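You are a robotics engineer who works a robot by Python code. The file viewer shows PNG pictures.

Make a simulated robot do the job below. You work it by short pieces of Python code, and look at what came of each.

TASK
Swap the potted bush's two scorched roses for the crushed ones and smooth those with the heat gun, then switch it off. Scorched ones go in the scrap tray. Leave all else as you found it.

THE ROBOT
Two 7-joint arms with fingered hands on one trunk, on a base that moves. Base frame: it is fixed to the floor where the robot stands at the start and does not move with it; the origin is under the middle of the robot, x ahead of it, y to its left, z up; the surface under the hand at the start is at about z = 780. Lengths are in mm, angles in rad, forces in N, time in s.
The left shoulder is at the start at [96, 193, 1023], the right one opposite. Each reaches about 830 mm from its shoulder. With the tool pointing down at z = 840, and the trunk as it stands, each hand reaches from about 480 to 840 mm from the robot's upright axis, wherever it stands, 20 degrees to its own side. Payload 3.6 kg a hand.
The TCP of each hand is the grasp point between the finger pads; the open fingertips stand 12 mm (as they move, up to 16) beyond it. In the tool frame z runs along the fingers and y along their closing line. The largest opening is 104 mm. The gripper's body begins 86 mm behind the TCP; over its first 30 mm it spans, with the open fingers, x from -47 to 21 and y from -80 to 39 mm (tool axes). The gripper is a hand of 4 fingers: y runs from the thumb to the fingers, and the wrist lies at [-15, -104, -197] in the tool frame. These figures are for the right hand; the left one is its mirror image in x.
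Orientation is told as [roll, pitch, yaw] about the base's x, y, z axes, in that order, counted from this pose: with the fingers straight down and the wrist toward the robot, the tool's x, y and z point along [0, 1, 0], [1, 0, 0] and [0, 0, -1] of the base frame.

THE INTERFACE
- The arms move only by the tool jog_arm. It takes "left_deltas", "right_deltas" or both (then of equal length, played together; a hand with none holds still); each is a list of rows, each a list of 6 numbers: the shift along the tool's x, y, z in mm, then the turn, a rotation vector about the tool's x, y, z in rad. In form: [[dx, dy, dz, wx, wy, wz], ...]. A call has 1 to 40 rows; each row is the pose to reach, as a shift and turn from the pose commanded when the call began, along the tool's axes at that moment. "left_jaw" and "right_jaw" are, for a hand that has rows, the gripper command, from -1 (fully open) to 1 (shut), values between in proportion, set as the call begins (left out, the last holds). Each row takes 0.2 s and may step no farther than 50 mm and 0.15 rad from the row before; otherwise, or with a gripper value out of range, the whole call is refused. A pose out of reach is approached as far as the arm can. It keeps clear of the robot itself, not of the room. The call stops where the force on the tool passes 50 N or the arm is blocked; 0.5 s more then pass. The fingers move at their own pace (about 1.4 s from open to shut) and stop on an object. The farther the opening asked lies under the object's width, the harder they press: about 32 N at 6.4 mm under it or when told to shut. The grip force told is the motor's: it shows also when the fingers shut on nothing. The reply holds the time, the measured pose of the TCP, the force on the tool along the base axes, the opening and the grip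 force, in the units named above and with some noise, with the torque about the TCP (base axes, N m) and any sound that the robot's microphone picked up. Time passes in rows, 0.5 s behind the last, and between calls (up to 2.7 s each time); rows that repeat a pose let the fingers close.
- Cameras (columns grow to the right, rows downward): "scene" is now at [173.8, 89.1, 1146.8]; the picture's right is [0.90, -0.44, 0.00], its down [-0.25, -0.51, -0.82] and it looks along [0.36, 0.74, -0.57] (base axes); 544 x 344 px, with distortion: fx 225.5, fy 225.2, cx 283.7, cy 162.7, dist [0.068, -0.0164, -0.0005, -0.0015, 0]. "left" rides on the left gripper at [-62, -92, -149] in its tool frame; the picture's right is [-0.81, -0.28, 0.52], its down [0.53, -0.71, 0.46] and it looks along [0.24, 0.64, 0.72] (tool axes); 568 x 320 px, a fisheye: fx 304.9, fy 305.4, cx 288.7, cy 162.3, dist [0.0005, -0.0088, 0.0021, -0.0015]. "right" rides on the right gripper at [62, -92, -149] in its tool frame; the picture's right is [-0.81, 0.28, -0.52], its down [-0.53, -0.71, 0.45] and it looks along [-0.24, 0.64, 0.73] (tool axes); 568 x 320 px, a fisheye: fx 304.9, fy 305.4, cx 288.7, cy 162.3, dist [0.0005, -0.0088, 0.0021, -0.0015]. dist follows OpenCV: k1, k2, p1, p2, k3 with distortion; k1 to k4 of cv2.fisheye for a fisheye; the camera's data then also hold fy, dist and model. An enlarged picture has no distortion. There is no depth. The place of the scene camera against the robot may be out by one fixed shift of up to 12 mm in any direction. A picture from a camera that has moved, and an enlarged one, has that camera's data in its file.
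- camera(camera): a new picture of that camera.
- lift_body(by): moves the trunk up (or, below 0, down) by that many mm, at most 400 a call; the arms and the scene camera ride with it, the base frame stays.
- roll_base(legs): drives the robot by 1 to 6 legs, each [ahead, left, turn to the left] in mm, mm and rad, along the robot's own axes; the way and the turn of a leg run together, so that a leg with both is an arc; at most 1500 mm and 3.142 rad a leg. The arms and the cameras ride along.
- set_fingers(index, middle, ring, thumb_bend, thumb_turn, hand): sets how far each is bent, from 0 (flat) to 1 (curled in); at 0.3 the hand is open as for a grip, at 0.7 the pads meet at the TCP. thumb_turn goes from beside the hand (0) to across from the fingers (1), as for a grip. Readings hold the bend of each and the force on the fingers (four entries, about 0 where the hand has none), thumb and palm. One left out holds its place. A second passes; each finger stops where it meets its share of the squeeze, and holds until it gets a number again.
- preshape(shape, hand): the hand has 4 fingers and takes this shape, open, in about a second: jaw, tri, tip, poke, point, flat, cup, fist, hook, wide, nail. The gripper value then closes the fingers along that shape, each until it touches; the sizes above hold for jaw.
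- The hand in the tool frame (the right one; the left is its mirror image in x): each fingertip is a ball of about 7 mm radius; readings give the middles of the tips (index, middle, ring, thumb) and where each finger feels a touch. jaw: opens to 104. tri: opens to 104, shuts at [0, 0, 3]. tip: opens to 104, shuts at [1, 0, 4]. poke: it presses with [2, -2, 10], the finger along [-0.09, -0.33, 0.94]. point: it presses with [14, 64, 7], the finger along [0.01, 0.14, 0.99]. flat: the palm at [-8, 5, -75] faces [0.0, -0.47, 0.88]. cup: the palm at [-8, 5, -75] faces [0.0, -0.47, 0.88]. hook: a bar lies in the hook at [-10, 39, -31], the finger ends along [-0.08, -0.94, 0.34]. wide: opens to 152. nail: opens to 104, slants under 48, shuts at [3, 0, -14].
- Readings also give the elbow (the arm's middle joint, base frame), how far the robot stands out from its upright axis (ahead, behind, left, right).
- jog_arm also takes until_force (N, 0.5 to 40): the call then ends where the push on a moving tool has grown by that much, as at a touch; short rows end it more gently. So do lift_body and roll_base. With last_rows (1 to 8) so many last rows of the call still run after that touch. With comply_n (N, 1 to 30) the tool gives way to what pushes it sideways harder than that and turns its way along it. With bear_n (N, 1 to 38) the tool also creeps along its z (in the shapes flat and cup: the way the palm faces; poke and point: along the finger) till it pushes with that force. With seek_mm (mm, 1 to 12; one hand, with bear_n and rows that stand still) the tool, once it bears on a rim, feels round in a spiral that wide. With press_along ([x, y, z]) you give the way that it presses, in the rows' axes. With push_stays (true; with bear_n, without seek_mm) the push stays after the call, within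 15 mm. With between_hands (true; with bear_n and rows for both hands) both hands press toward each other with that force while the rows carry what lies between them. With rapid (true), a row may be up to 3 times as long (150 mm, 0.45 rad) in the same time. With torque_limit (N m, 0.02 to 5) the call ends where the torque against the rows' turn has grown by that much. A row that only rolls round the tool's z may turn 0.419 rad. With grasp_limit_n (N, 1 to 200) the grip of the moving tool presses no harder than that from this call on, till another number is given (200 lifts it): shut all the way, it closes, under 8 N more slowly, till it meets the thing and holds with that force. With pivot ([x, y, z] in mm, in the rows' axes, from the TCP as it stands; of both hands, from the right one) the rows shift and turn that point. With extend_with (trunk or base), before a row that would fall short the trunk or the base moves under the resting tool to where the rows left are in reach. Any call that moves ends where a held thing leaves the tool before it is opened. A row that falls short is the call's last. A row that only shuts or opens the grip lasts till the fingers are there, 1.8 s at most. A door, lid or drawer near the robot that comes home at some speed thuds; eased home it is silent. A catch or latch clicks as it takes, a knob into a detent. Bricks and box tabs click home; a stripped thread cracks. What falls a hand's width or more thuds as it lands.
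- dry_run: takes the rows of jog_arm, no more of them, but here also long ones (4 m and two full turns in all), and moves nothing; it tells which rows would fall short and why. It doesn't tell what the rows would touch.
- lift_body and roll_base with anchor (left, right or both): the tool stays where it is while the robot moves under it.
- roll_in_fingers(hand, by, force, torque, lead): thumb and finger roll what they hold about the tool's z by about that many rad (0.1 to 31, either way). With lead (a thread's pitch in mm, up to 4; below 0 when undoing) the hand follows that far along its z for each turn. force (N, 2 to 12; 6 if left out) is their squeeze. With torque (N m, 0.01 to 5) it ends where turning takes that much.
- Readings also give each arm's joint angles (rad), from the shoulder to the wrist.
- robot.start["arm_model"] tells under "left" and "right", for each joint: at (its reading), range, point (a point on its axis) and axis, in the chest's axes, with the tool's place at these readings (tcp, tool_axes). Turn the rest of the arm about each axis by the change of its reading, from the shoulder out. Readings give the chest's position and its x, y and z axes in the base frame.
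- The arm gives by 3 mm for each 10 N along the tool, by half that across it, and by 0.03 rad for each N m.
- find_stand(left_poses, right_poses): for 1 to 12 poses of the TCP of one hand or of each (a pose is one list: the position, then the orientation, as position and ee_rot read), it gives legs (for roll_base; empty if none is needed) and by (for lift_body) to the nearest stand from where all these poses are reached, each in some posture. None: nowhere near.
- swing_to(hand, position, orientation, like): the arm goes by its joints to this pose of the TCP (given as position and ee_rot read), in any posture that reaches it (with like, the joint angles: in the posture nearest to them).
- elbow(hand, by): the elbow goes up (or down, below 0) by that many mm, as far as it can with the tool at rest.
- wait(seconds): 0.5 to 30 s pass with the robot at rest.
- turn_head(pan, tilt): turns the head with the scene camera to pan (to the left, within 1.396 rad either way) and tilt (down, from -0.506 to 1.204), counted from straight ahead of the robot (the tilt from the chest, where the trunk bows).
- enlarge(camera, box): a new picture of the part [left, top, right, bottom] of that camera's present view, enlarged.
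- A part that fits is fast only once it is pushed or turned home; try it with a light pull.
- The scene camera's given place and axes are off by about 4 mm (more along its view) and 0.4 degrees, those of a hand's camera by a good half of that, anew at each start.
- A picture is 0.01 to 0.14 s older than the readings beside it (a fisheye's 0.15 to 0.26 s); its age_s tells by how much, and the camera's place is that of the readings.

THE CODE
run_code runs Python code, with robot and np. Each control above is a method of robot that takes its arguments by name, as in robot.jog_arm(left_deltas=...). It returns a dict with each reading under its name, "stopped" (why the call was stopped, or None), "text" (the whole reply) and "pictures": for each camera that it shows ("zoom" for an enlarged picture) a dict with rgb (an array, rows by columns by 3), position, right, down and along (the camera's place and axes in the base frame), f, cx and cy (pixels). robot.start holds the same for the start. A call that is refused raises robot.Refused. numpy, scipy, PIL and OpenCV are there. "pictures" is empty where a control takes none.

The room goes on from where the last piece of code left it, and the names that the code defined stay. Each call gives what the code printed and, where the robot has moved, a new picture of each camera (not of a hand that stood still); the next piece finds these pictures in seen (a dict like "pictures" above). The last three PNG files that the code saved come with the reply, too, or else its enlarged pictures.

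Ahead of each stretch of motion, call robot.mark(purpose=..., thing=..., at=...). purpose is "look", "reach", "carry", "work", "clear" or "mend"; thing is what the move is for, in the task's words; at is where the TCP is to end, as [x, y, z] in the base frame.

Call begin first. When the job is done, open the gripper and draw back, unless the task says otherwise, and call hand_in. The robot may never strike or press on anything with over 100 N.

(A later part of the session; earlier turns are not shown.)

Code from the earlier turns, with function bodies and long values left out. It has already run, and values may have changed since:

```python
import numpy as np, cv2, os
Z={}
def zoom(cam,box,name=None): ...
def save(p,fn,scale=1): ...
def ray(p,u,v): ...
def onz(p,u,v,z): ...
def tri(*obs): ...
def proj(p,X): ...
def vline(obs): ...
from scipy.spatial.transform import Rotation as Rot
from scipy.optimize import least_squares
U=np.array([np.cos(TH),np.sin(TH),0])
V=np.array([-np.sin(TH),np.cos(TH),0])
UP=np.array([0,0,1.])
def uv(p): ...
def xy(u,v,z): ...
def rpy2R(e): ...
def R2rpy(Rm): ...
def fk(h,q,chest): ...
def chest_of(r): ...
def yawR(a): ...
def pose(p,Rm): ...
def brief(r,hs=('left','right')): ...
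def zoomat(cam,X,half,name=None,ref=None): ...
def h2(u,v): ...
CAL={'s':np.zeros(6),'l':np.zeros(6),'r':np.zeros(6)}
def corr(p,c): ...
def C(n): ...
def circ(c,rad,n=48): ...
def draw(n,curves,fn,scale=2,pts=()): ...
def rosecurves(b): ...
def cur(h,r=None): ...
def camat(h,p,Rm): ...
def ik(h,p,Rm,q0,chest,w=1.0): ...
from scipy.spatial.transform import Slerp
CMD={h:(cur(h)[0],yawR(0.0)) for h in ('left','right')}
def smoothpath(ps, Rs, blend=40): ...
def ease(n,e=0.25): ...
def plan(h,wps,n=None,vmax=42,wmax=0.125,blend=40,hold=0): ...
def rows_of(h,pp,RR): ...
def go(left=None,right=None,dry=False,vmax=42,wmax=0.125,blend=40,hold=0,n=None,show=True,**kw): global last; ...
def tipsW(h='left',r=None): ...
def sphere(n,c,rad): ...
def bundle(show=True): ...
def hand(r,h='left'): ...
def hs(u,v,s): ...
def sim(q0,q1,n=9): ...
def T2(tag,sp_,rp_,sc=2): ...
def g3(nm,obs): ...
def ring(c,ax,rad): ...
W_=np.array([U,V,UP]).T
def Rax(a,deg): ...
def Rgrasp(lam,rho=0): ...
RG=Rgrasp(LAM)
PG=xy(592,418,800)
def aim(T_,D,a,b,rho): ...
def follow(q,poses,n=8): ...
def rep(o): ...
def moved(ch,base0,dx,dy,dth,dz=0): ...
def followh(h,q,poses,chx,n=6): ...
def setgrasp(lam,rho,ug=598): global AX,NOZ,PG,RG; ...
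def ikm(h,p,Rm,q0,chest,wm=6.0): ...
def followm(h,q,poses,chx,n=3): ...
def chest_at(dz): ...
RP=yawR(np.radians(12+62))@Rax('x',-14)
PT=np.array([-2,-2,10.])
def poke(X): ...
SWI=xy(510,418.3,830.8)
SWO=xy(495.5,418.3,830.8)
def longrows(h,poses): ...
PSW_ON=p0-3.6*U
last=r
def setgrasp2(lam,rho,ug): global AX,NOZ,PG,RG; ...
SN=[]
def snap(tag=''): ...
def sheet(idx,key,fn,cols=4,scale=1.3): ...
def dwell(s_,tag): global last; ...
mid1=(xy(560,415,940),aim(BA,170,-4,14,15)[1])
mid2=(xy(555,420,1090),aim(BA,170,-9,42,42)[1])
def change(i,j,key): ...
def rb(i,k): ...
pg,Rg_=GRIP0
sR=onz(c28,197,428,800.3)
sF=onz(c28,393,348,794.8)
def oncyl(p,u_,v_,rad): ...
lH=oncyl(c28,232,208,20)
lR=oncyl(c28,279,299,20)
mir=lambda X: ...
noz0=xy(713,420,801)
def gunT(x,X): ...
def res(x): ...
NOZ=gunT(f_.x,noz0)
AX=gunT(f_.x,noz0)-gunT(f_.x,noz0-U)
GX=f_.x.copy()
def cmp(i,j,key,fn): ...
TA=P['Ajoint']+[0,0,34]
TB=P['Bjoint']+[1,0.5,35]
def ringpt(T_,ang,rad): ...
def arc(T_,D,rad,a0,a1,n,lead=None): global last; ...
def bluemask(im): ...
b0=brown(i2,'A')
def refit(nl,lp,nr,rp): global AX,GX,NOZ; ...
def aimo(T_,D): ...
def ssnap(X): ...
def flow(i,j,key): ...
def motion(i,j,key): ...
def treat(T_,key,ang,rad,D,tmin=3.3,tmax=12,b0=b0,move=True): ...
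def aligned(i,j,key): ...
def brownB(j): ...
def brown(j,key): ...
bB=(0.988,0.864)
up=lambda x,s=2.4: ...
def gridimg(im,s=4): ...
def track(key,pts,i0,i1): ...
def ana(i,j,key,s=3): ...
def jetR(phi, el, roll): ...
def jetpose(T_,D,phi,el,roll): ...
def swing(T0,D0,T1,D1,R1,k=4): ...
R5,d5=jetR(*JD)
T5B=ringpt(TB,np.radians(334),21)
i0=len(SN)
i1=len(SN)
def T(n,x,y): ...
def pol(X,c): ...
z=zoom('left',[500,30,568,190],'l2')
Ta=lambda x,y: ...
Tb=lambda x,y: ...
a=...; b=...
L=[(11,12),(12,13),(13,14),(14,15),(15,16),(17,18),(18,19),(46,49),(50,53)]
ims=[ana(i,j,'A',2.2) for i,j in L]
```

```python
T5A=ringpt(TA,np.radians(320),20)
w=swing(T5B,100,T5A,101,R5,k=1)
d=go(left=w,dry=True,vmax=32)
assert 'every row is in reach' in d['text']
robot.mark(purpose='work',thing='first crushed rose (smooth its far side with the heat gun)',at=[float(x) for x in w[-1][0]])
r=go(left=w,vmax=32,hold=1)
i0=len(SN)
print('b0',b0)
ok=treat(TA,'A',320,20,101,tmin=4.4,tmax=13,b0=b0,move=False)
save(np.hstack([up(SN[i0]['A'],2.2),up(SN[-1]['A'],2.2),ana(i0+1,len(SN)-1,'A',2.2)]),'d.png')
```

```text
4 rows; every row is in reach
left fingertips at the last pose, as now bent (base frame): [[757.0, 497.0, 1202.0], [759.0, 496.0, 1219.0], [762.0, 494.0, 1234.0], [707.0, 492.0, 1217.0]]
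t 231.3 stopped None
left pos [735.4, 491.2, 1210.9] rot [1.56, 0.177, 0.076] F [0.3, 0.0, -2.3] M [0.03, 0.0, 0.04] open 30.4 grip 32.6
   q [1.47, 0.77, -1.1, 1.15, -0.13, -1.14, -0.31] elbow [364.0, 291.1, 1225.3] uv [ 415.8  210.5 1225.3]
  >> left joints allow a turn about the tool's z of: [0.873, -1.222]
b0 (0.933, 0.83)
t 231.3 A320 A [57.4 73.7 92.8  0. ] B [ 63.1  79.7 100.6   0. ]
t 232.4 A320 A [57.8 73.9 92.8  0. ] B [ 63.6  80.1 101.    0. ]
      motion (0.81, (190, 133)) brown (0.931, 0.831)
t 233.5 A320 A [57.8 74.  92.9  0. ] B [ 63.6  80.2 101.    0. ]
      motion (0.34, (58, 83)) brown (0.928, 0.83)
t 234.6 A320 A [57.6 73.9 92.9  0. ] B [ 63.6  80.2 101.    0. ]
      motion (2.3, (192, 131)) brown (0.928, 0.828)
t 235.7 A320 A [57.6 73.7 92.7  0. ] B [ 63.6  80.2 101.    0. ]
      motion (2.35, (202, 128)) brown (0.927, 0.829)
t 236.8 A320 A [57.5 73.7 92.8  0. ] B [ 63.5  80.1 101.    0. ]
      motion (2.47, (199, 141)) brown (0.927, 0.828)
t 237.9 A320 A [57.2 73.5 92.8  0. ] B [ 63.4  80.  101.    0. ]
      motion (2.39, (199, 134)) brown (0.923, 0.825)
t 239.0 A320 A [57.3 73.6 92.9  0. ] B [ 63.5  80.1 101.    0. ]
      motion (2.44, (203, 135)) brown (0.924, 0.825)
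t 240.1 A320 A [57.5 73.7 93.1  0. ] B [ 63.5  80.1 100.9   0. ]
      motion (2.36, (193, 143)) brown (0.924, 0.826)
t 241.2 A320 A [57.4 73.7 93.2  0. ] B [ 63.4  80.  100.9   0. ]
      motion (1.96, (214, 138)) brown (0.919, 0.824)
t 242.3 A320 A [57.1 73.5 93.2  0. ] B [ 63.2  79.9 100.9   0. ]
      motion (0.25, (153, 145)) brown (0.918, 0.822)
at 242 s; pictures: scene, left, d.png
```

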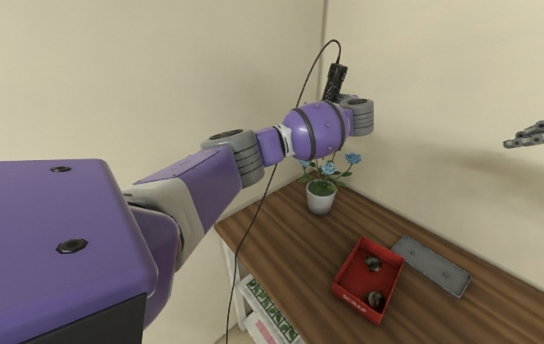

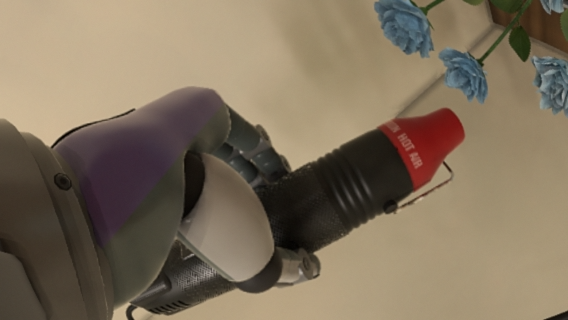

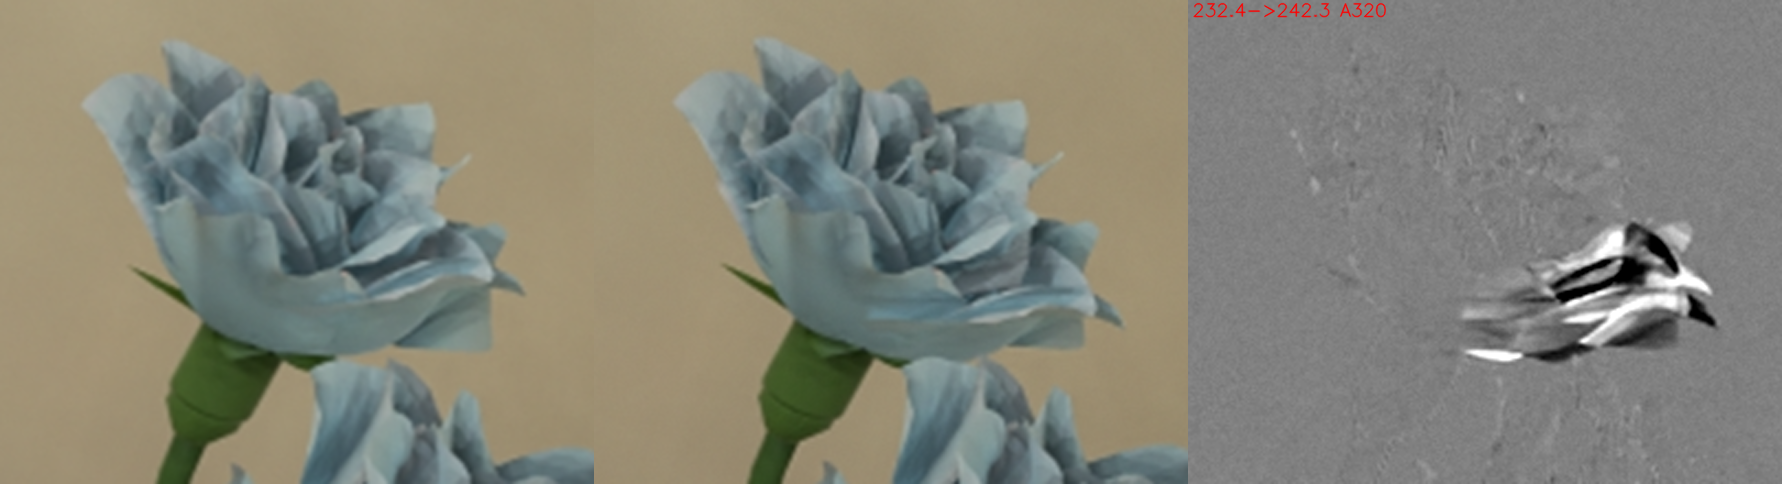

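```python
pz=corr(robot.enlarge(camera='right',box=[125,108,177,160])['pictures']['zoom'],CAL['r'])
def P3(c,az,r_,z): return c+r_*(np.cos(np.radians(az))*U+np.sin(np.radians(az))*V)+z*UP
G=[('A L1',TA,174,(161,29.3,-2.7),(-15.8,5),1),('A L2',TA,102,(122,34.5,1.9),(-11.3,3.3),1),('A bk1',TA,30,(63,31.9,8),(6.3,10),1),('A bk2',TA,30,(29,30.8,0.4),(3.3,10),1),('A F',TA,246,(224,26.4,3.9),(-11.7,12.5),1),('A sp2',TA,318,(329,28.5,6.1),(2.3,15.5),0),
('B L0',TB,186,(175,27,-5),(-20,10),1),('B L1',TB,114,(125,31.4,0.2),(-15.8,4),1),('B L2',TB,114,(118,24.3,7.2),(-17,2.5),1),('B bk',TB,42,(53,29.7,3.4),(2,8),1),('B F',TB,258,(283,34.4,5.6),(-4,19.6),1),('B R2',TB,330,(325,27.5,3.9),(2.3,17.7),0)]
for nm,c,az,tp,dd,after in G:
    best=[]
    for daz in (0,):
        H=P3(c,az+daz,4,-20);axh=-np.sin(np.radians(az+daz))*U+np.cos(np.radians(az+daz))*V;X=P3(c,*tp)
        def disp(th):
            X2=H+Rot.from_rotvec(axh*(-th if after else th)).as_matrix()@(X-H)
            return (proj(pz,X)-proj(pz,X2))*(1 if after else -1)
        ths=np.linspace(0,0.6,121);e=[np.linalg.norm(disp(t)-dd) for t in ths];k=np.argmin(e)
        print(nm,'theta',round(ths[k],3),'pred',disp(ths[k]),'obs',dd,'res',round(e[k],1))
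save(np.vstack([np.hstack([gridimg(x,3.4) for x in aligned(0,len(SN)-1,k)]) for k in 'AB']),'ba.png')
```

```text
A L1 theta 0.155 pred [-15.9   5.4] obs (-15.8, 5) res 0.4
A L2 theta 0.18 pred [-10.6   5.1] obs (-11.3, 3.3) res 2.0
A bk1 theta 0.14 pred [7.  9.2] obs (6.3, 10) res 1.1
A bk2 theta 0.14 pred [ 3.1 10.1] obs (3.3, 10) res 0.3
A F theta 0.175 pred [-11.   13.2] obs (-11.7, 12.5) res 1.0
A sp2 theta 0.13 pred [ 3.4 15.3] obs (2.3, 15.5) res 1.2
B L0 theta 0.195 pred [-20.2   8.6] obs (-20, 10) res 1.4
B L1 theta 0.195 pred [-15.9   4.3] obs (-15.8, 4) res 0.3
B L2 theta 0.19 pred [-15.6  -2.6] obs (-17, 2.5) res 5.2
B bk theta 0.13 pred [2.6 7.8] obs (2, 8) res 0.7
B F theta 0.14 pred [-8.  17.7] obs (-4, 19.6) res 4.4
B R2 theta 0.145 pred [ 4.5 17.3] obs (2.3, 17.7) res 2.2
at 242 s; pictures: ba.png
```

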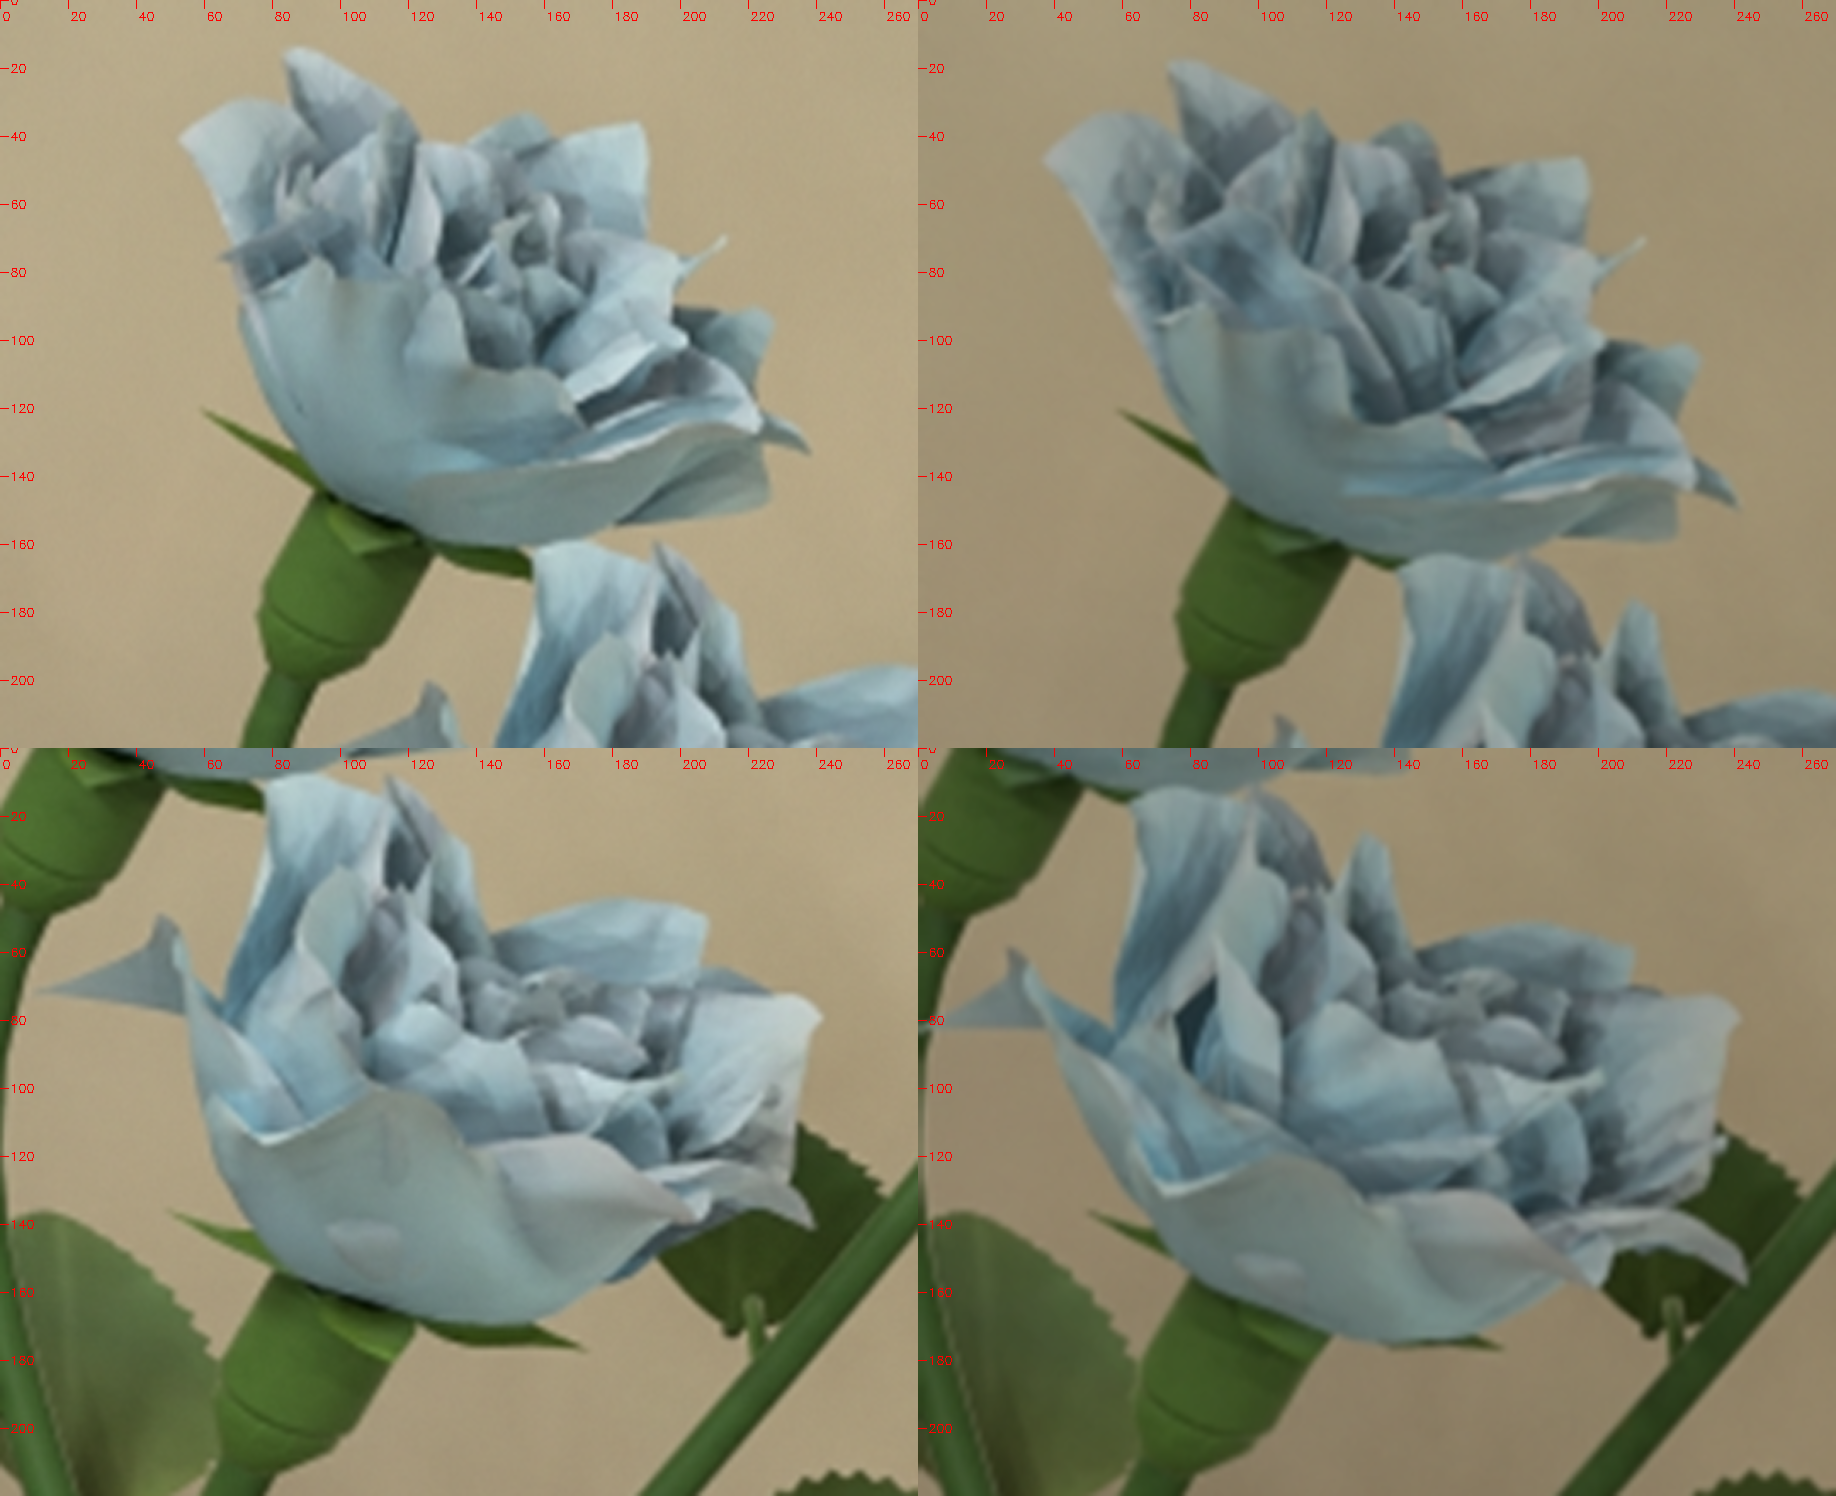

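```python
G=[('A L1',TA,174,(161,29.3,-2.7),(-16,5.6),1),('A L2',TA,102,(122,34.5,1.9),(-10.6,3.8),1),('A bk1',TA,30,(63,31.9,8),(6.8,10),1),('A bk2',TA,30,(29,30.8,0.4),(3,10.6),1),('A F',TA,246,(224,26.4,3.9),(-11,13.5),1),('A sp2',TA,318,(329,28.5,6.1),(3.2,16),0),
('B L0',TB,186,(175,27,-5),(-19.1,10),1),('B L1',TB,114,(125,31.4,0.2),(-15,4),1),('B bk',TB,42,(53,29.7,3.4),(2.6,9.7),1),('B F',TB,258,(283,34.4,5.6),(-3,21),1),('B R2',TB,330,(325,27.5,3.9),(4.1,17),0)]
def dsp(g,th,rh,zh,dA,dB):
    nm,c,az,tp,dd,after=g;az=az+(dA if nm[0]=='A' else dB)
    H=P3(c,az,rh,zh);axh=-np.sin(np.radians(az))*U+np.cos(np.radians(az))*V;X=P3(c,*tp)
    X2=H+Rot.from_rotvec(axh*(-th if after else th)).as_matrix()@(X-H)
    return (proj(pz,X)-proj(pz,X2))*(1 if after else -1)
s_=least_squares(lambda x:np.concatenate([dsp(g,*x)-g[4] for g in G]),[0.16,6,-22,0,0]);print('theta,rh,zh,dA,dB',np.round(s_.x,3).tolist(),'rms',np.sqrt(np.mean(s_.fun**2)).round(2))
for g in G:
    t_=least_squares(lambda x:dsp(g,x[0],*s_.x[1:])-g[4],[0.16]);print(g[0],round(t_.x[0]/s_.x[0],2),np.round(t_.fun,1))
```

```text
theta,rh,zh,dA,dB [0.066, -29.575, -49.996, 1.404, 11.717] rms 1.27
A L1 0.94 [-0.1 -0.5]
A L2 1.11 [0.5 1.1]
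A bk1 1.0 [-1.5  0.8]
A bk2 0.96 [ 0.2 -0.1]
A F 1.05 [0.6 0.4]
A sp2 0.9 [ 0.2 -0. ]
B L0 1.1 [-0.3 -0.6]
B L1 1.01 [-0.1 -0.3]
B bk 1.23 [-2.2  0.2]
B F 0.99 [-2.8 -0.8]
B R2 0.96 [ 1.4 -0.4]
at 242 s; pictures: none, as the robot has not moved
```

```python
print('mid2',uv(mid2[0]),np.round(W_.T@mid2[1]@AX,2),'mid1',uv(mid1[0]),np.round(W_.T@mid1[1]@AX,2))
Rg=Rot.from_rotvec(GX[3:]/1000).as_matrix()
print('axis if RG',np.round(W_.T@RG@AX*1000),'noz',uv(PG+RG@NOZ))
RGc=RG@Rg.T;PGc=PG-RGc@GX[:3]
print('axis if RGc',np.round(W_.T@RGc@AX*1000),'noz',uv(PGc+RGc@NOZ),uv(PGc))
print('SWI',uv(SWI),'SWO',uv(SWO),'PT',PT,'RP',np.round(W_.T@RP*100),'PSW_ON',PSW_ON)
```

```text
mid2 [ 555.  420. 1090.] [ 0.8 -0.1 -0.6] mid1 [560. 415. 940.] [ 1.  -0.  -0.2]
axis if RG [998.  38.  49.] noz [712.8 427.3 808.1]
axis if RGc [1000.   -2.   -7.] noz [714.2 421.2 802.1] [598.9 418.5 801. ]
SWI [510.  418.3 830.8] SWO [495.5 418.3 830.8] PT [-2. -2. 10.] RP [[-88.  45.  11.]
 [ 47.  86.  21.]
 [  0.  24. -97.]] PSW_ON [408.1 513.1 863. ]
at 242 s; pictures: none, as the robot has not moved
```

```python
Rnow=CMD['left'][1];sl=Slerp([0,1],Rot.from_matrix([Rnow,mid2[1]]))
wb=[(xy(670,372,1195),sl(0.45).as_matrix()),(xy(570,410,1090),mid2[1]),(xy(568,416,940),mid1[1]),(PGc+[0,0,50],RGc),(PGc+[0,0,9],RGc)]
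pp,RR=plan('left',wb,None,42,0.125,40)
chx=chest_of(last);q=np.array(last['left_joint angles'])
for p_,R_ in zip(pp,RR):
    q,e=ikm('left',p_,R_,q,chx);pts=fk('left',q,chx)[2]
    nz=p_+R_@NOZ;rear=nz-R_@AX*232
    print('tcp',np.round(uv(p_)),'noz',np.round(uv(nz)),'rear',np.round(uv(rear)),'dA',round(np.linalg.norm(nz-TA)),'dB',round(np.linalg.norm(nz-TB)),'q',np.round(q,1).tolist(),round(e),'elb',np.round(uv(pts[3])),'cam',np.round(uv(p_+R_@np.array([-62,-92,-149]))))
d=go(left=wb,dry=True)
```

```text
tcp [ 816.  332. 1210.] noz [ 807.  348. 1096.] rear [ 830.  312. 1324.] dA 106 dB 112 q [1.5, 0.8, -1.1, 1.2, -0.1, -1.2, -0.3] 0 elb [ 413.  214. 1222.] cam [ 699.  194. 1166.]
tcp [ 804.  335. 1209.] noz [ 798.  349. 1095.] rear [ 815.  318. 1324.] dA 102 dB 110 q [1.4, 0.8, -1.1, 1.2, -0.2, -1.2, -0.2] 0 elb [ 406.  221. 1219.] cam [ 692.  194. 1164.]
tcp [ 786.  340. 1207.] noz [ 786.  350. 1092.] rear [ 792.  326. 1323.] dA 99 dB 109 q [1.4, 0.8, -1.1, 1.3, -0.2, -1.3, -0.2] 0 elb [ 396.  230. 1216.] cam [ 682.  193. 1161.]
tcp [ 764.  346. 1205.] noz [ 771.  352. 1090.] rear [ 764.  337. 1321.] dA 97 dB 111 q [1.4, 0.9, -1.0, 1.4, -0.2, -1.3, -0.1] 0 elb [ 383.  241. 1212.] cam [ 670.  193. 1159.]
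tcp [ 737.  354. 1202.] noz [ 752.  354. 1088.] rear [ 728.  350. 1318.] dA 99 dB 116 q [1.3, 0.9, -1.0, 1.5, -0.2, -1.4, -0.0] 0 elb [ 368.  254. 1210.] cam [ 655.  193. 1157.]
tcp [ 706.  362. 1199.] noz [ 731.  358. 1086.] rear [ 687.  364. 1314.] dA 105 dB 126 q [1.3, 1.0, -1.0, 1.6, -0.2, -1.5, 0.1] 0 elb [ 349.  267. 1209.] cam [ 638.  195. 1156.]
tcp [ 676.  371. 1195.] noz [ 711.  362. 1085.] rear [ 646.  377. 1307.] dA 115 dB 139 q [1.1, 1.0, -0.8, 1.7, -0.2, -1.6, 0.2] 0 elb [ 331.  273. 1194.] cam [ 623.  197. 1156.]
tcp [ 656.  377. 1180.] noz [ 702.  365. 1075.] rear [ 616.  388. 1289.] dA 114 dB 142 q [0.9, 1.0, -0.5, 1.7, -0.4, -1.6, 0.2] 0 elb [ 321.  261. 1154.] cam [ 617.  199. 1147.]
tcp [ 639.  384. 1163.] noz [ 695.  369. 1063.] rear [ 589.  397. 1267.] dA 111 dB 145 q [0.7, 0.8, -0.2, 1.7, -0.5, -1.5, 0.1] 0 elb [ 315.  235. 1111.] cam [ 615.  201. 1137.]
tcp [ 623.  390. 1145.] noz [ 688.  374. 1051.] rear [ 562.  405. 1244.] dA 111 dB 149 q [0.7, 0.7, -0.1, 1.7, -0.6, -1.5, 0.2] 0 elb [ 308.  216. 1086.] cam [ 612.  205. 1128.]
tcp [ 606.  396. 1128.] noz [ 680.  380. 1041.] rear [ 536.  413. 1220.] dA 113 dB 156 q [0.6, 0.6, 0.0, 1.8, -0.7, -1.5, 0.2] 0 elb [ 300.  203. 1069.] cam [ 608.  211. 1120.]
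tcp [ 589.  403. 1110.] noz [ 672.  387. 1031.] rear [ 511.  419. 1195.] dA 118 dB 166 q [0.6, 0.6, 0.1, 1.8, -0.7, -1.5, 0.3] 0 elb [ 292.  192. 1056.] cam [ 604.  218. 1114.]
tcp [ 574.  409. 1092.] noz [ 664.  394. 1022.] rear [ 487.  424. 1169.] dA 124 dB 176 q [0.5, 0.6, 0.2, 1.8, -0.7, -1.5, 0.4] 0 elb [ 284.  183. 1046.] cam [ 599.  225. 1108.]
tcp [ 570.  411. 1068.] noz [ 666.  396. 1006.] rear [ 476.  427. 1136.] dA 120 dB 176 q [0.5, 0.5, 0.2, 1.7, -0.7, -1.5, 0.5] 0 elb [ 284.  174. 1040.] cam [ 604.  231. 1100.]
tcp [ 569.  412. 1042.] noz [670. 398. 988.] rear [ 470.  428. 1102.] dA 116 dB 175 q [0.5, 0.5, 0.2, 1.7, -0.7, -1.5, 0.6] 0 elb [ 286.  163. 1035.] cam [ 610.  237. 1091.]
tcp [ 569.  413. 1016.] noz [675. 400. 971.] rear [ 465.  429. 1067.] dA 115 dB 177 q [0.5, 0.4, 0.3, 1.7, -0.7, -1.5, 0.6] 0 elb [ 288.  154. 1030.] cam [ 614.  245. 1083.]
tcp [569. 414. 990.] noz [678. 404. 954.] rear [ 461.  428. 1032.] dA 118 dB 182 q [0.5, 0.4, 0.3, 1.6, -0.7, -1.5, 0.7] 0 elb [ 290.  146. 1027.] cam [ 617.  255. 1073.]
tcp [568. 415. 964.] noz [680. 408. 937.] rear [457. 426. 997.] dA 124 dB 190 q [0.5, 0.4, 0.4, 1.6, -0.6, -1.4, 0.8] 0 elb [ 291.  139. 1024.] cam [ 618.  266. 1064.]
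tcp [570. 416. 937.] noz [684. 413. 919.] rear [456. 424. 961.] dA 133 dB 200 q [0.5, 0.3, 0.4, 1.5, -0.6, -1.4, 0.9] 0 elb [ 294.  133. 1023.] cam [ 619.  279. 1052.]
tcp [580. 417. 905.] noz [695. 416. 894.] rear [465. 424. 921.] dA 142 dB 209 q [0.6, 0.3, 0.5, 1.4, -0.5, -1.3, 0.9] 0 elb [ 302.  132. 1025.] cam [ 625.  293. 1036.]
tcp [590. 418. 876.] noz [705. 418. 872.] rear [474. 423. 885.] dA 154 dB 219 q [0.6, 0.3, 0.5, 1.3, -0.5, -1.2, 1.0] 0 elb [ 310.  133. 1030.] cam [ 630.  307. 1020.]
tcp [597. 418. 852.] noz [712. 421. 853.] rear [480. 422. 855.] dA 167 dB 231 q [0.6, 0.3, 0.6, 1.2, -0.4, -1.2, 1.0] 0 elb [ 316.  136. 1034.] cam [ 632.  319. 1006.]
tcp [599. 419. 833.] noz [714. 421. 834.] rear [482. 422. 835.] dA 183 dB 244 q [0.6, 0.3, 0.6, 1.1, -0.4, -1.1, 1.0] 0 elb [ 318.  136. 1036.] cam [633. 320. 987.]
tcp [599. 419. 818.] noz [714. 421. 820.] rear [482. 422. 821.] dA 196 dB 255 q [0.6, 0.4, 0.6, 1.0, -0.4, -1.1, 1.1] 0 elb [ 319.  137. 1037.] cam [633. 320. 972.]
tcp [599. 419. 810.] noz [714. 421. 811.] rear [482. 422. 813.] dA 204 dB 261 q [0.6, 0.4, 0.6, 1.0, -0.4, -1.0, 1.1] 0 elb [ 320.  137. 1037.] cam [633. 320. 964.]
25 rows; every row is in reach
left fingertips at the last pose, as now bent (base frame): [[503.0, 555.0, 807.0], [487.0, 551.0, 805.0], [471.0, 548.0, 805.0], [506.0, 502.0, 806.0]]
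at 242 s; pictures: scene
```

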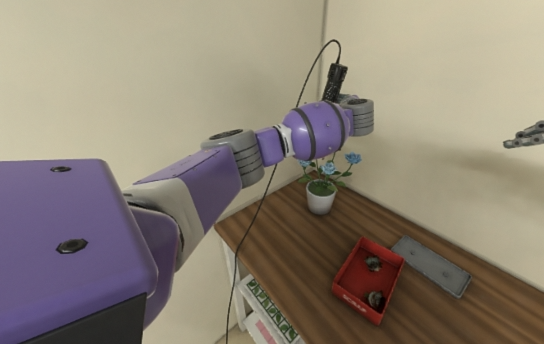

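```python
X,e=tri(T('rj',294,940),T('lj',1097,828));print('leaf tip',uv(X),e)
X2,e=tri(T('rj',440,1012),T('lj',1068,648));print('leaf base',uv(X2),e)
z=zoom('right',[20,100,200,260],'rk');save(up(np.asarray(z['rgb']).astype(np.uint8),2),'r.png')
draw('rk',[[p_+R_@NOZ for p_,R_ in zip(pp,RR)]],'r.png',2,[X])
```

```text
leaf tip [746.3 374.4 919.1] [0.5, 0.5]
leaf base [789.3 365.8 915.6] [1.6, 1.6]
at 242 s; pictures: r.png
```

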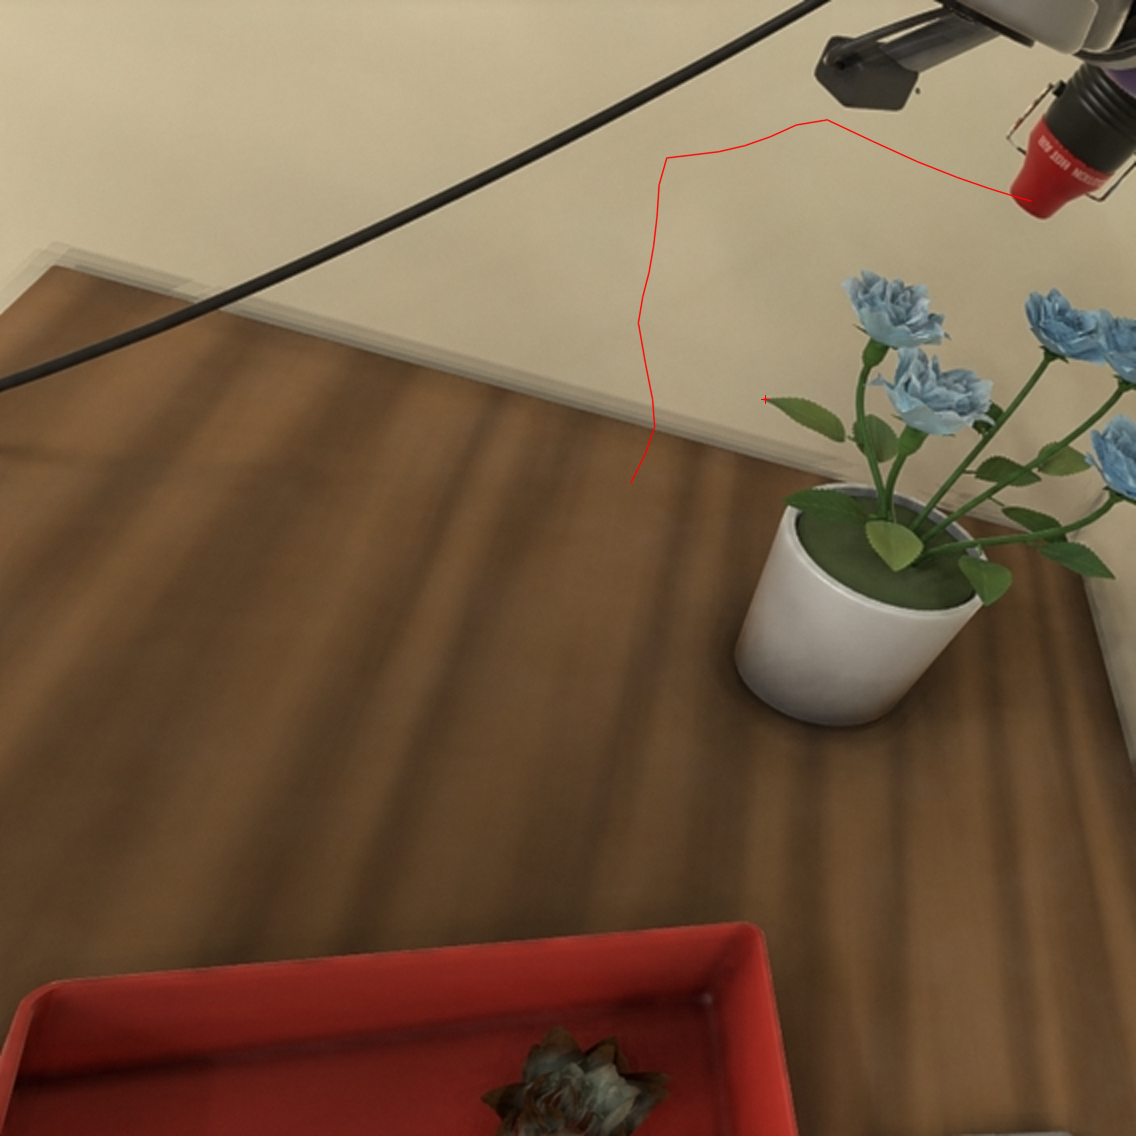

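```python
robot.mark(purpose='carry',thing='heat gun (back to its place on the table)',at=[float(x) for x in PGc])
r=go(left=wb)
assert r['stopped'] is None
print(uv(cur('left')[0]))
```

```text
t 247.7 stopped None
left pos [499.1, 530.6, 809.7] rot [-0.155, -0.029, 1.734] F [1.2, 0.3, -1.2] M [0.02, -0.06, -0.01] open 30.4 grip 32.0
   q [0.63, 0.88, -0.52, 1.01, 0.3, -1.08, 1.74] elbow [231.5, 298.9, 1107.9] uv [ 287.7  245.2 1107.9]
  >> left joints allow a turn about the tool's z of: [1.047, -0.524]
[597.1 417.3 809.7]
at 248 s; pictures: scene, left
```

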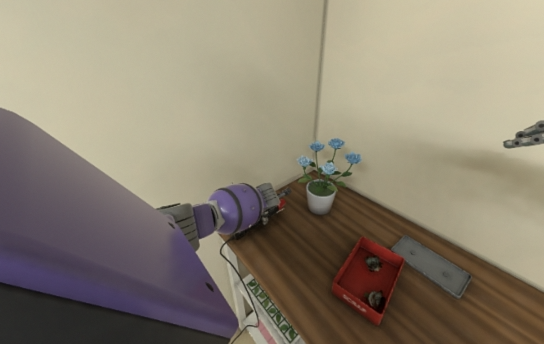

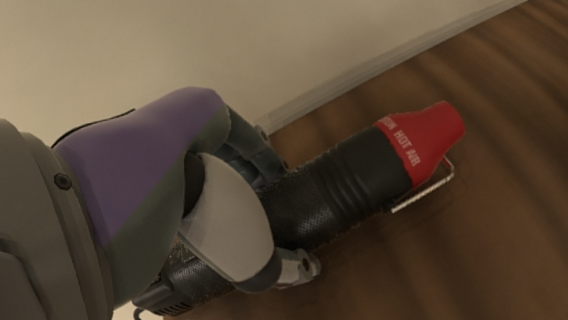

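```python
p0=CMD['left'][0]
pp=[p0-UP*k for k in np.arange(2,13,1.5)]
r=robot.jog_arm(left_deltas=rows_of('left',pp,[RGc]*len(pp)),until_force=4);last=r
CMD['left']=(cur('left',r)[0],RGc)
brief(r,('left',));print(uv(cur('left')[0]));print(r['left_finger forces'])
z=zoomat('right',xy(598,420,801),62,'rg');save(up(np.asarray(z['rgb']).astype(np.uint8),2),'r.png')
```

```text
t 249.7 stopped None
left pos [500.6, 530.6, 795.5] rot [-0.155, -0.028, 1.732] F [-0.5, -0.3, -1.4] M [0.03, 0.02, -0.02] open 29.9 grip 31.9
   q [0.64, 0.85, -0.53, 0.96, 0.28, -1.04, 1.74] elbow [237.9, 294.7, 1101.4] uv [ 293.1  239.8 1101.4]
  >> left joints allow a turn about the tool's z of: [1.047, -0.524]
[598.5 417.  795.5]
[17.6, 7.2, 5.2, 0.0, 30.2, 0.0]
at 250 s; pictures: scene, left, r.png
```

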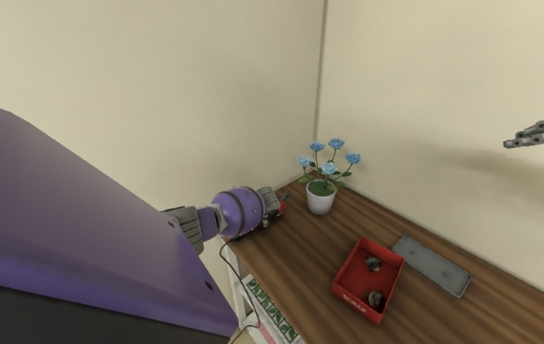

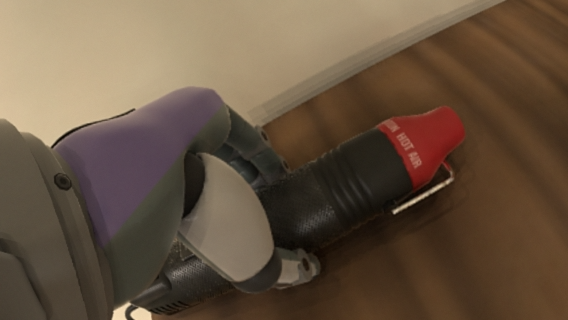

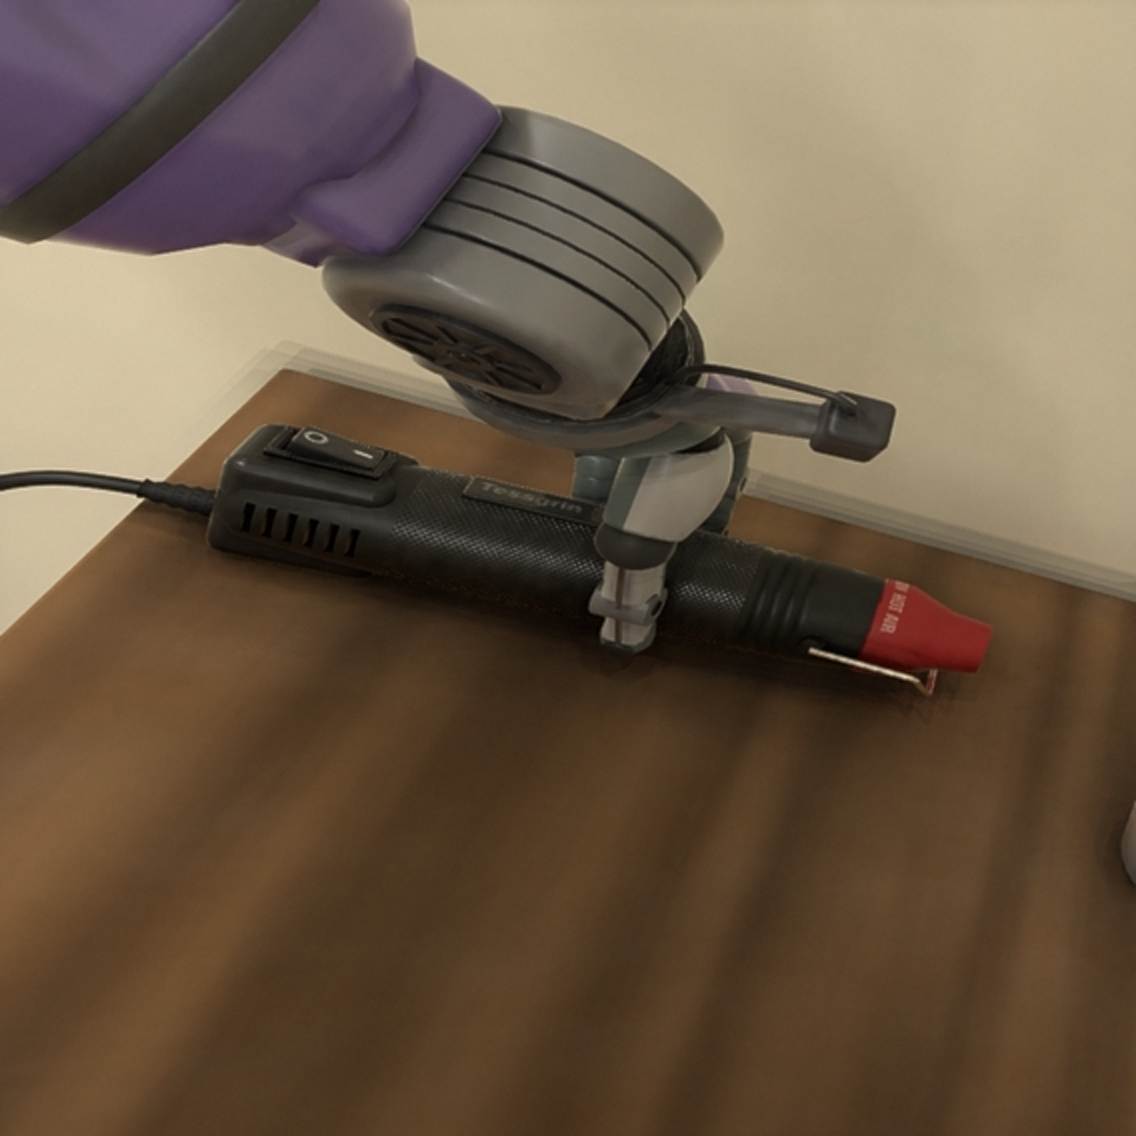

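```python
for k,p in Z.items():
    if k.startswith('r') and np.linalg.norm(np.array(p['position'])-np.array(Z['rg']['position']))<15:
        c=proj(C(k),xy(598,420,801));print(k,np.round(p['position']),round(p['f']),np.round(c))
print('noz0',uv(noz0),'sR',uv(sR),'sF',uv(sF),'lH',uv(lH),'lR',uv(lR),'pg',uv(pg))
draw('rg',[[noz0,noz0-U*232]],'r.png',2,[noz0,sR,sF,mir(sF),lH,lR,SWI,SWO])
print([np.round(uv(t),1) for t in tipsW()])
```

```text
r23 [ 661. -118. 1291.] 1503 [616. 462.]
r24 [ 661. -118. 1291.] 2119 [-749.  448.]
r24w [ 661. -118. 1291.] 1445 [-543.  312.]
r25 [ 662. -118. 1291.] 1503 [615. 462.]
r26 [ 661. -118. 1291.] 2119 [-175.  161.]
r27 [ 661. -118. 1291.] 1189 [322. 288.]
r29 [ 662. -118. 1291.] 808 [321. 368.]
r30 [ 662. -118. 1291.] 732 [ 43. 526.]
r34 [ 662. -118. 1291.] 954 [-107.  550.]
r34b [ 662. -118. 1291.] 2119 [-750.  447.]
rj [ 662. -118. 1291.] 1061 [-230.  503.]
rk [ 662. -118. 1291.] 570 [179. 217.]
rg [ 662. -118. 1291.] 702 [329. 288.]
noz0 [713. 420. 801.] sR [652.9 391.2 800.3] sF [692.9 392.7 794.8] lH [676.5 418.9 820.8] lR [676.1 402.8 811.1] pg [596.8 418.6 798.6]
[array([605.8, 439.6, 793.3]), array([589.2, 439.1, 790.4]), array([573.3, 441. , 791.2]), array([596.6, 387.2, 791.3])]
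at 250 s; pictures: r.png
```

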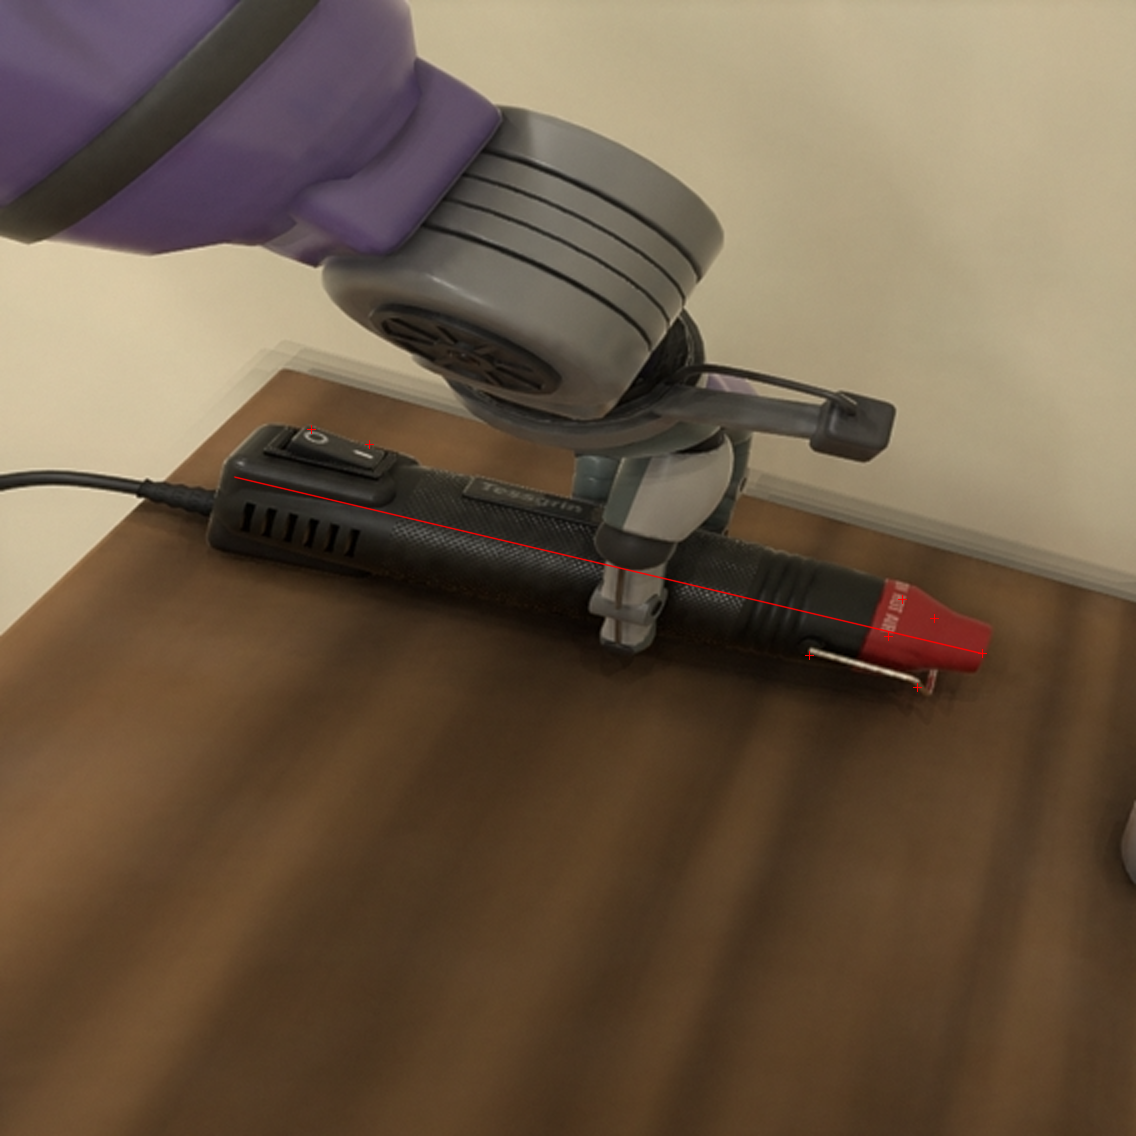

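```python
p0=CMD['left'][0]
HOV=poke(SWO+U*-1+V*-3+[0,0,30])
wv=[(p0+UP*62,RGc),(HOV,RP)]
pp,RR=plan('left',wv,None,30,0.1,25)
pp=[p0,p0+UP*0.7]+list(pp)+[pp[-1]];RR=[RGc,RGc]+list(RR)+[RR[-1]]
for p_,R_ in zip(pp,RR): print(np.round(uv(p_)),[np.round(uv(p_+R_@np.array(t))).tolist() for t in ([0,-45,4],[0,45,4],[28,45,0])])
rows=rows_of('left',pp,RR)
d=robot.dry_run(left_deltas=rows);print(d['text'])
```

```text
[599. 417. 796.] [[597.0, 372.0, 790.0], [601.0, 462.0, 793.0], [573.0, 463.0, 793.0]]
[599. 417. 796.] [[597.0, 372.0, 791.0], [601.0, 462.0, 794.0], [573.0, 463.0, 793.0]]
[599. 417. 806.] [[597.0, 372.0, 801.0], [601.0, 462.0, 804.0], [573.0, 463.0, 803.0]]
[599. 417. 829.] [[597.0, 372.0, 824.0], [601.0, 462.0, 827.0], [573.0, 463.0, 827.0]]
[596. 417. 855.] [[595.0, 372.0, 850.0], [599.0, 462.0, 852.0], [570.0, 463.0, 852.0]]
[578. 417. 860.] [[573.0, 372.0, 853.0], [584.0, 462.0, 860.0], [556.0, 465.0, 860.0]]
[557. 417. 863.] [[549.0, 373.0, 853.0], [567.0, 461.0, 864.0], [540.0, 466.0, 865.0]]
[537. 416. 865.] [[525.0, 374.0, 854.0], [550.0, 459.0, 869.0], [523.0, 467.0, 871.0]]
[517. 416. 868.] [[501.0, 376.0, 855.0], [534.0, 458.0, 873.0], [507.0, 468.0, 876.0]]
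[500. 416. 870.] [[481.0, 377.0, 856.0], [520.0, 456.0, 876.0], [494.0, 468.0, 880.0]]
[493. 416. 871.] [[473.0, 378.0, 856.0], [513.0, 455.0, 878.0], [488.0, 467.0, 882.0]]
[493. 416. 871.] [[473.0, 378.0, 856.0], [513.0, 455.0, 878.0], [488.0, 467.0, 882.0]]
every row is in reach
left fingertips at the last pose, as now bent (base frame): [[408.0, 529.0, 874.0], [392.0, 532.0, 873.0], [377.0, 536.0, 876.0], [388.0, 482.0, 862.0]]
at 250 s; pictures: scene
```

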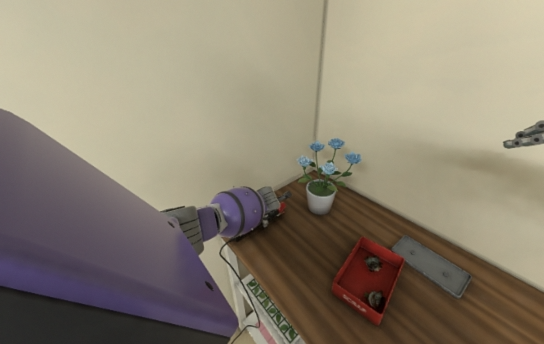

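```python
pp=[p0]+pp;RR=[RGc]+RR
rows=rows_of('left',pp,RR)
robot.mark(purpose='clear',thing='heat gun (let go, then on to its switch)',at=[float(x) for x in HOV])
r=robot.jog_arm(left_deltas=rows,left_jaw=-0.45);last=r;brief(r,('left',))
assert r['stopped'] is None
CMD['left']=(pp[-1],RR[-1])
robot.mark(purpose='reach',thing='heat gun switch',at=[float(x) for x in HOV])
r=robot.preshape(shape='poke',hand='left');last=r;brief(r,('left',));print([np.round(uv(t),1) for t in tipsW()],r['left_opening'],r['left_bend'])
z=zoomat('right',SWI+[0,0,10],22,'r40');z=zoomat('left',SWO+[0,0,8],55,'l40')
draw('r40',[],'r.png',2,[SWI,SWO,tipsW()[0]]);draw('l40',[],'l.png',2,[SWI,SWO,tipsW()[0]])
```

```text
t 253.7 stopped None
left pos [397.2, 508.0, 872.3] rot [-0.007, -0.244, 1.296] F [-0.1, 0.7, -0.3] M [0.0, 0.02, 0.01] open 74.5 grip 0.1
   q [0.03, 1.45, -0.55, 1.72, 0.17, -1.01, 2.09] elbow [129.7, 356.5, 1233.0] uv [ 199.9  322.4 1233. ]
  >> left joints allow a turn about the tool's z of: [0.873, -2.618]
t 255.3 stopped None
left pos [397.3, 508.0, 872.2] rot [-0.006, -0.244, 1.299] F [0.2, -0.3, -0.4] M [-0.01, 0.0, -0.01] open 0.1 grip 0.0
   q [0.04, 1.45, -0.55, 1.72, 0.18, -1.01, 2.08] elbow [123.4, 357.3, 1230.3] uv [ 193.9  324.5 1230.3]
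[array([498.1, 421.6, 869.2]), array([479. , 409. , 912.9]), array([461.7, 410.3, 918.5]), array([498.8, 404.3, 909.3])] 0.1 [0.67, 0.9, 0.92, 1.0, 0.94]
at 255 s; pictures: scene, left, r.png, l.png
```

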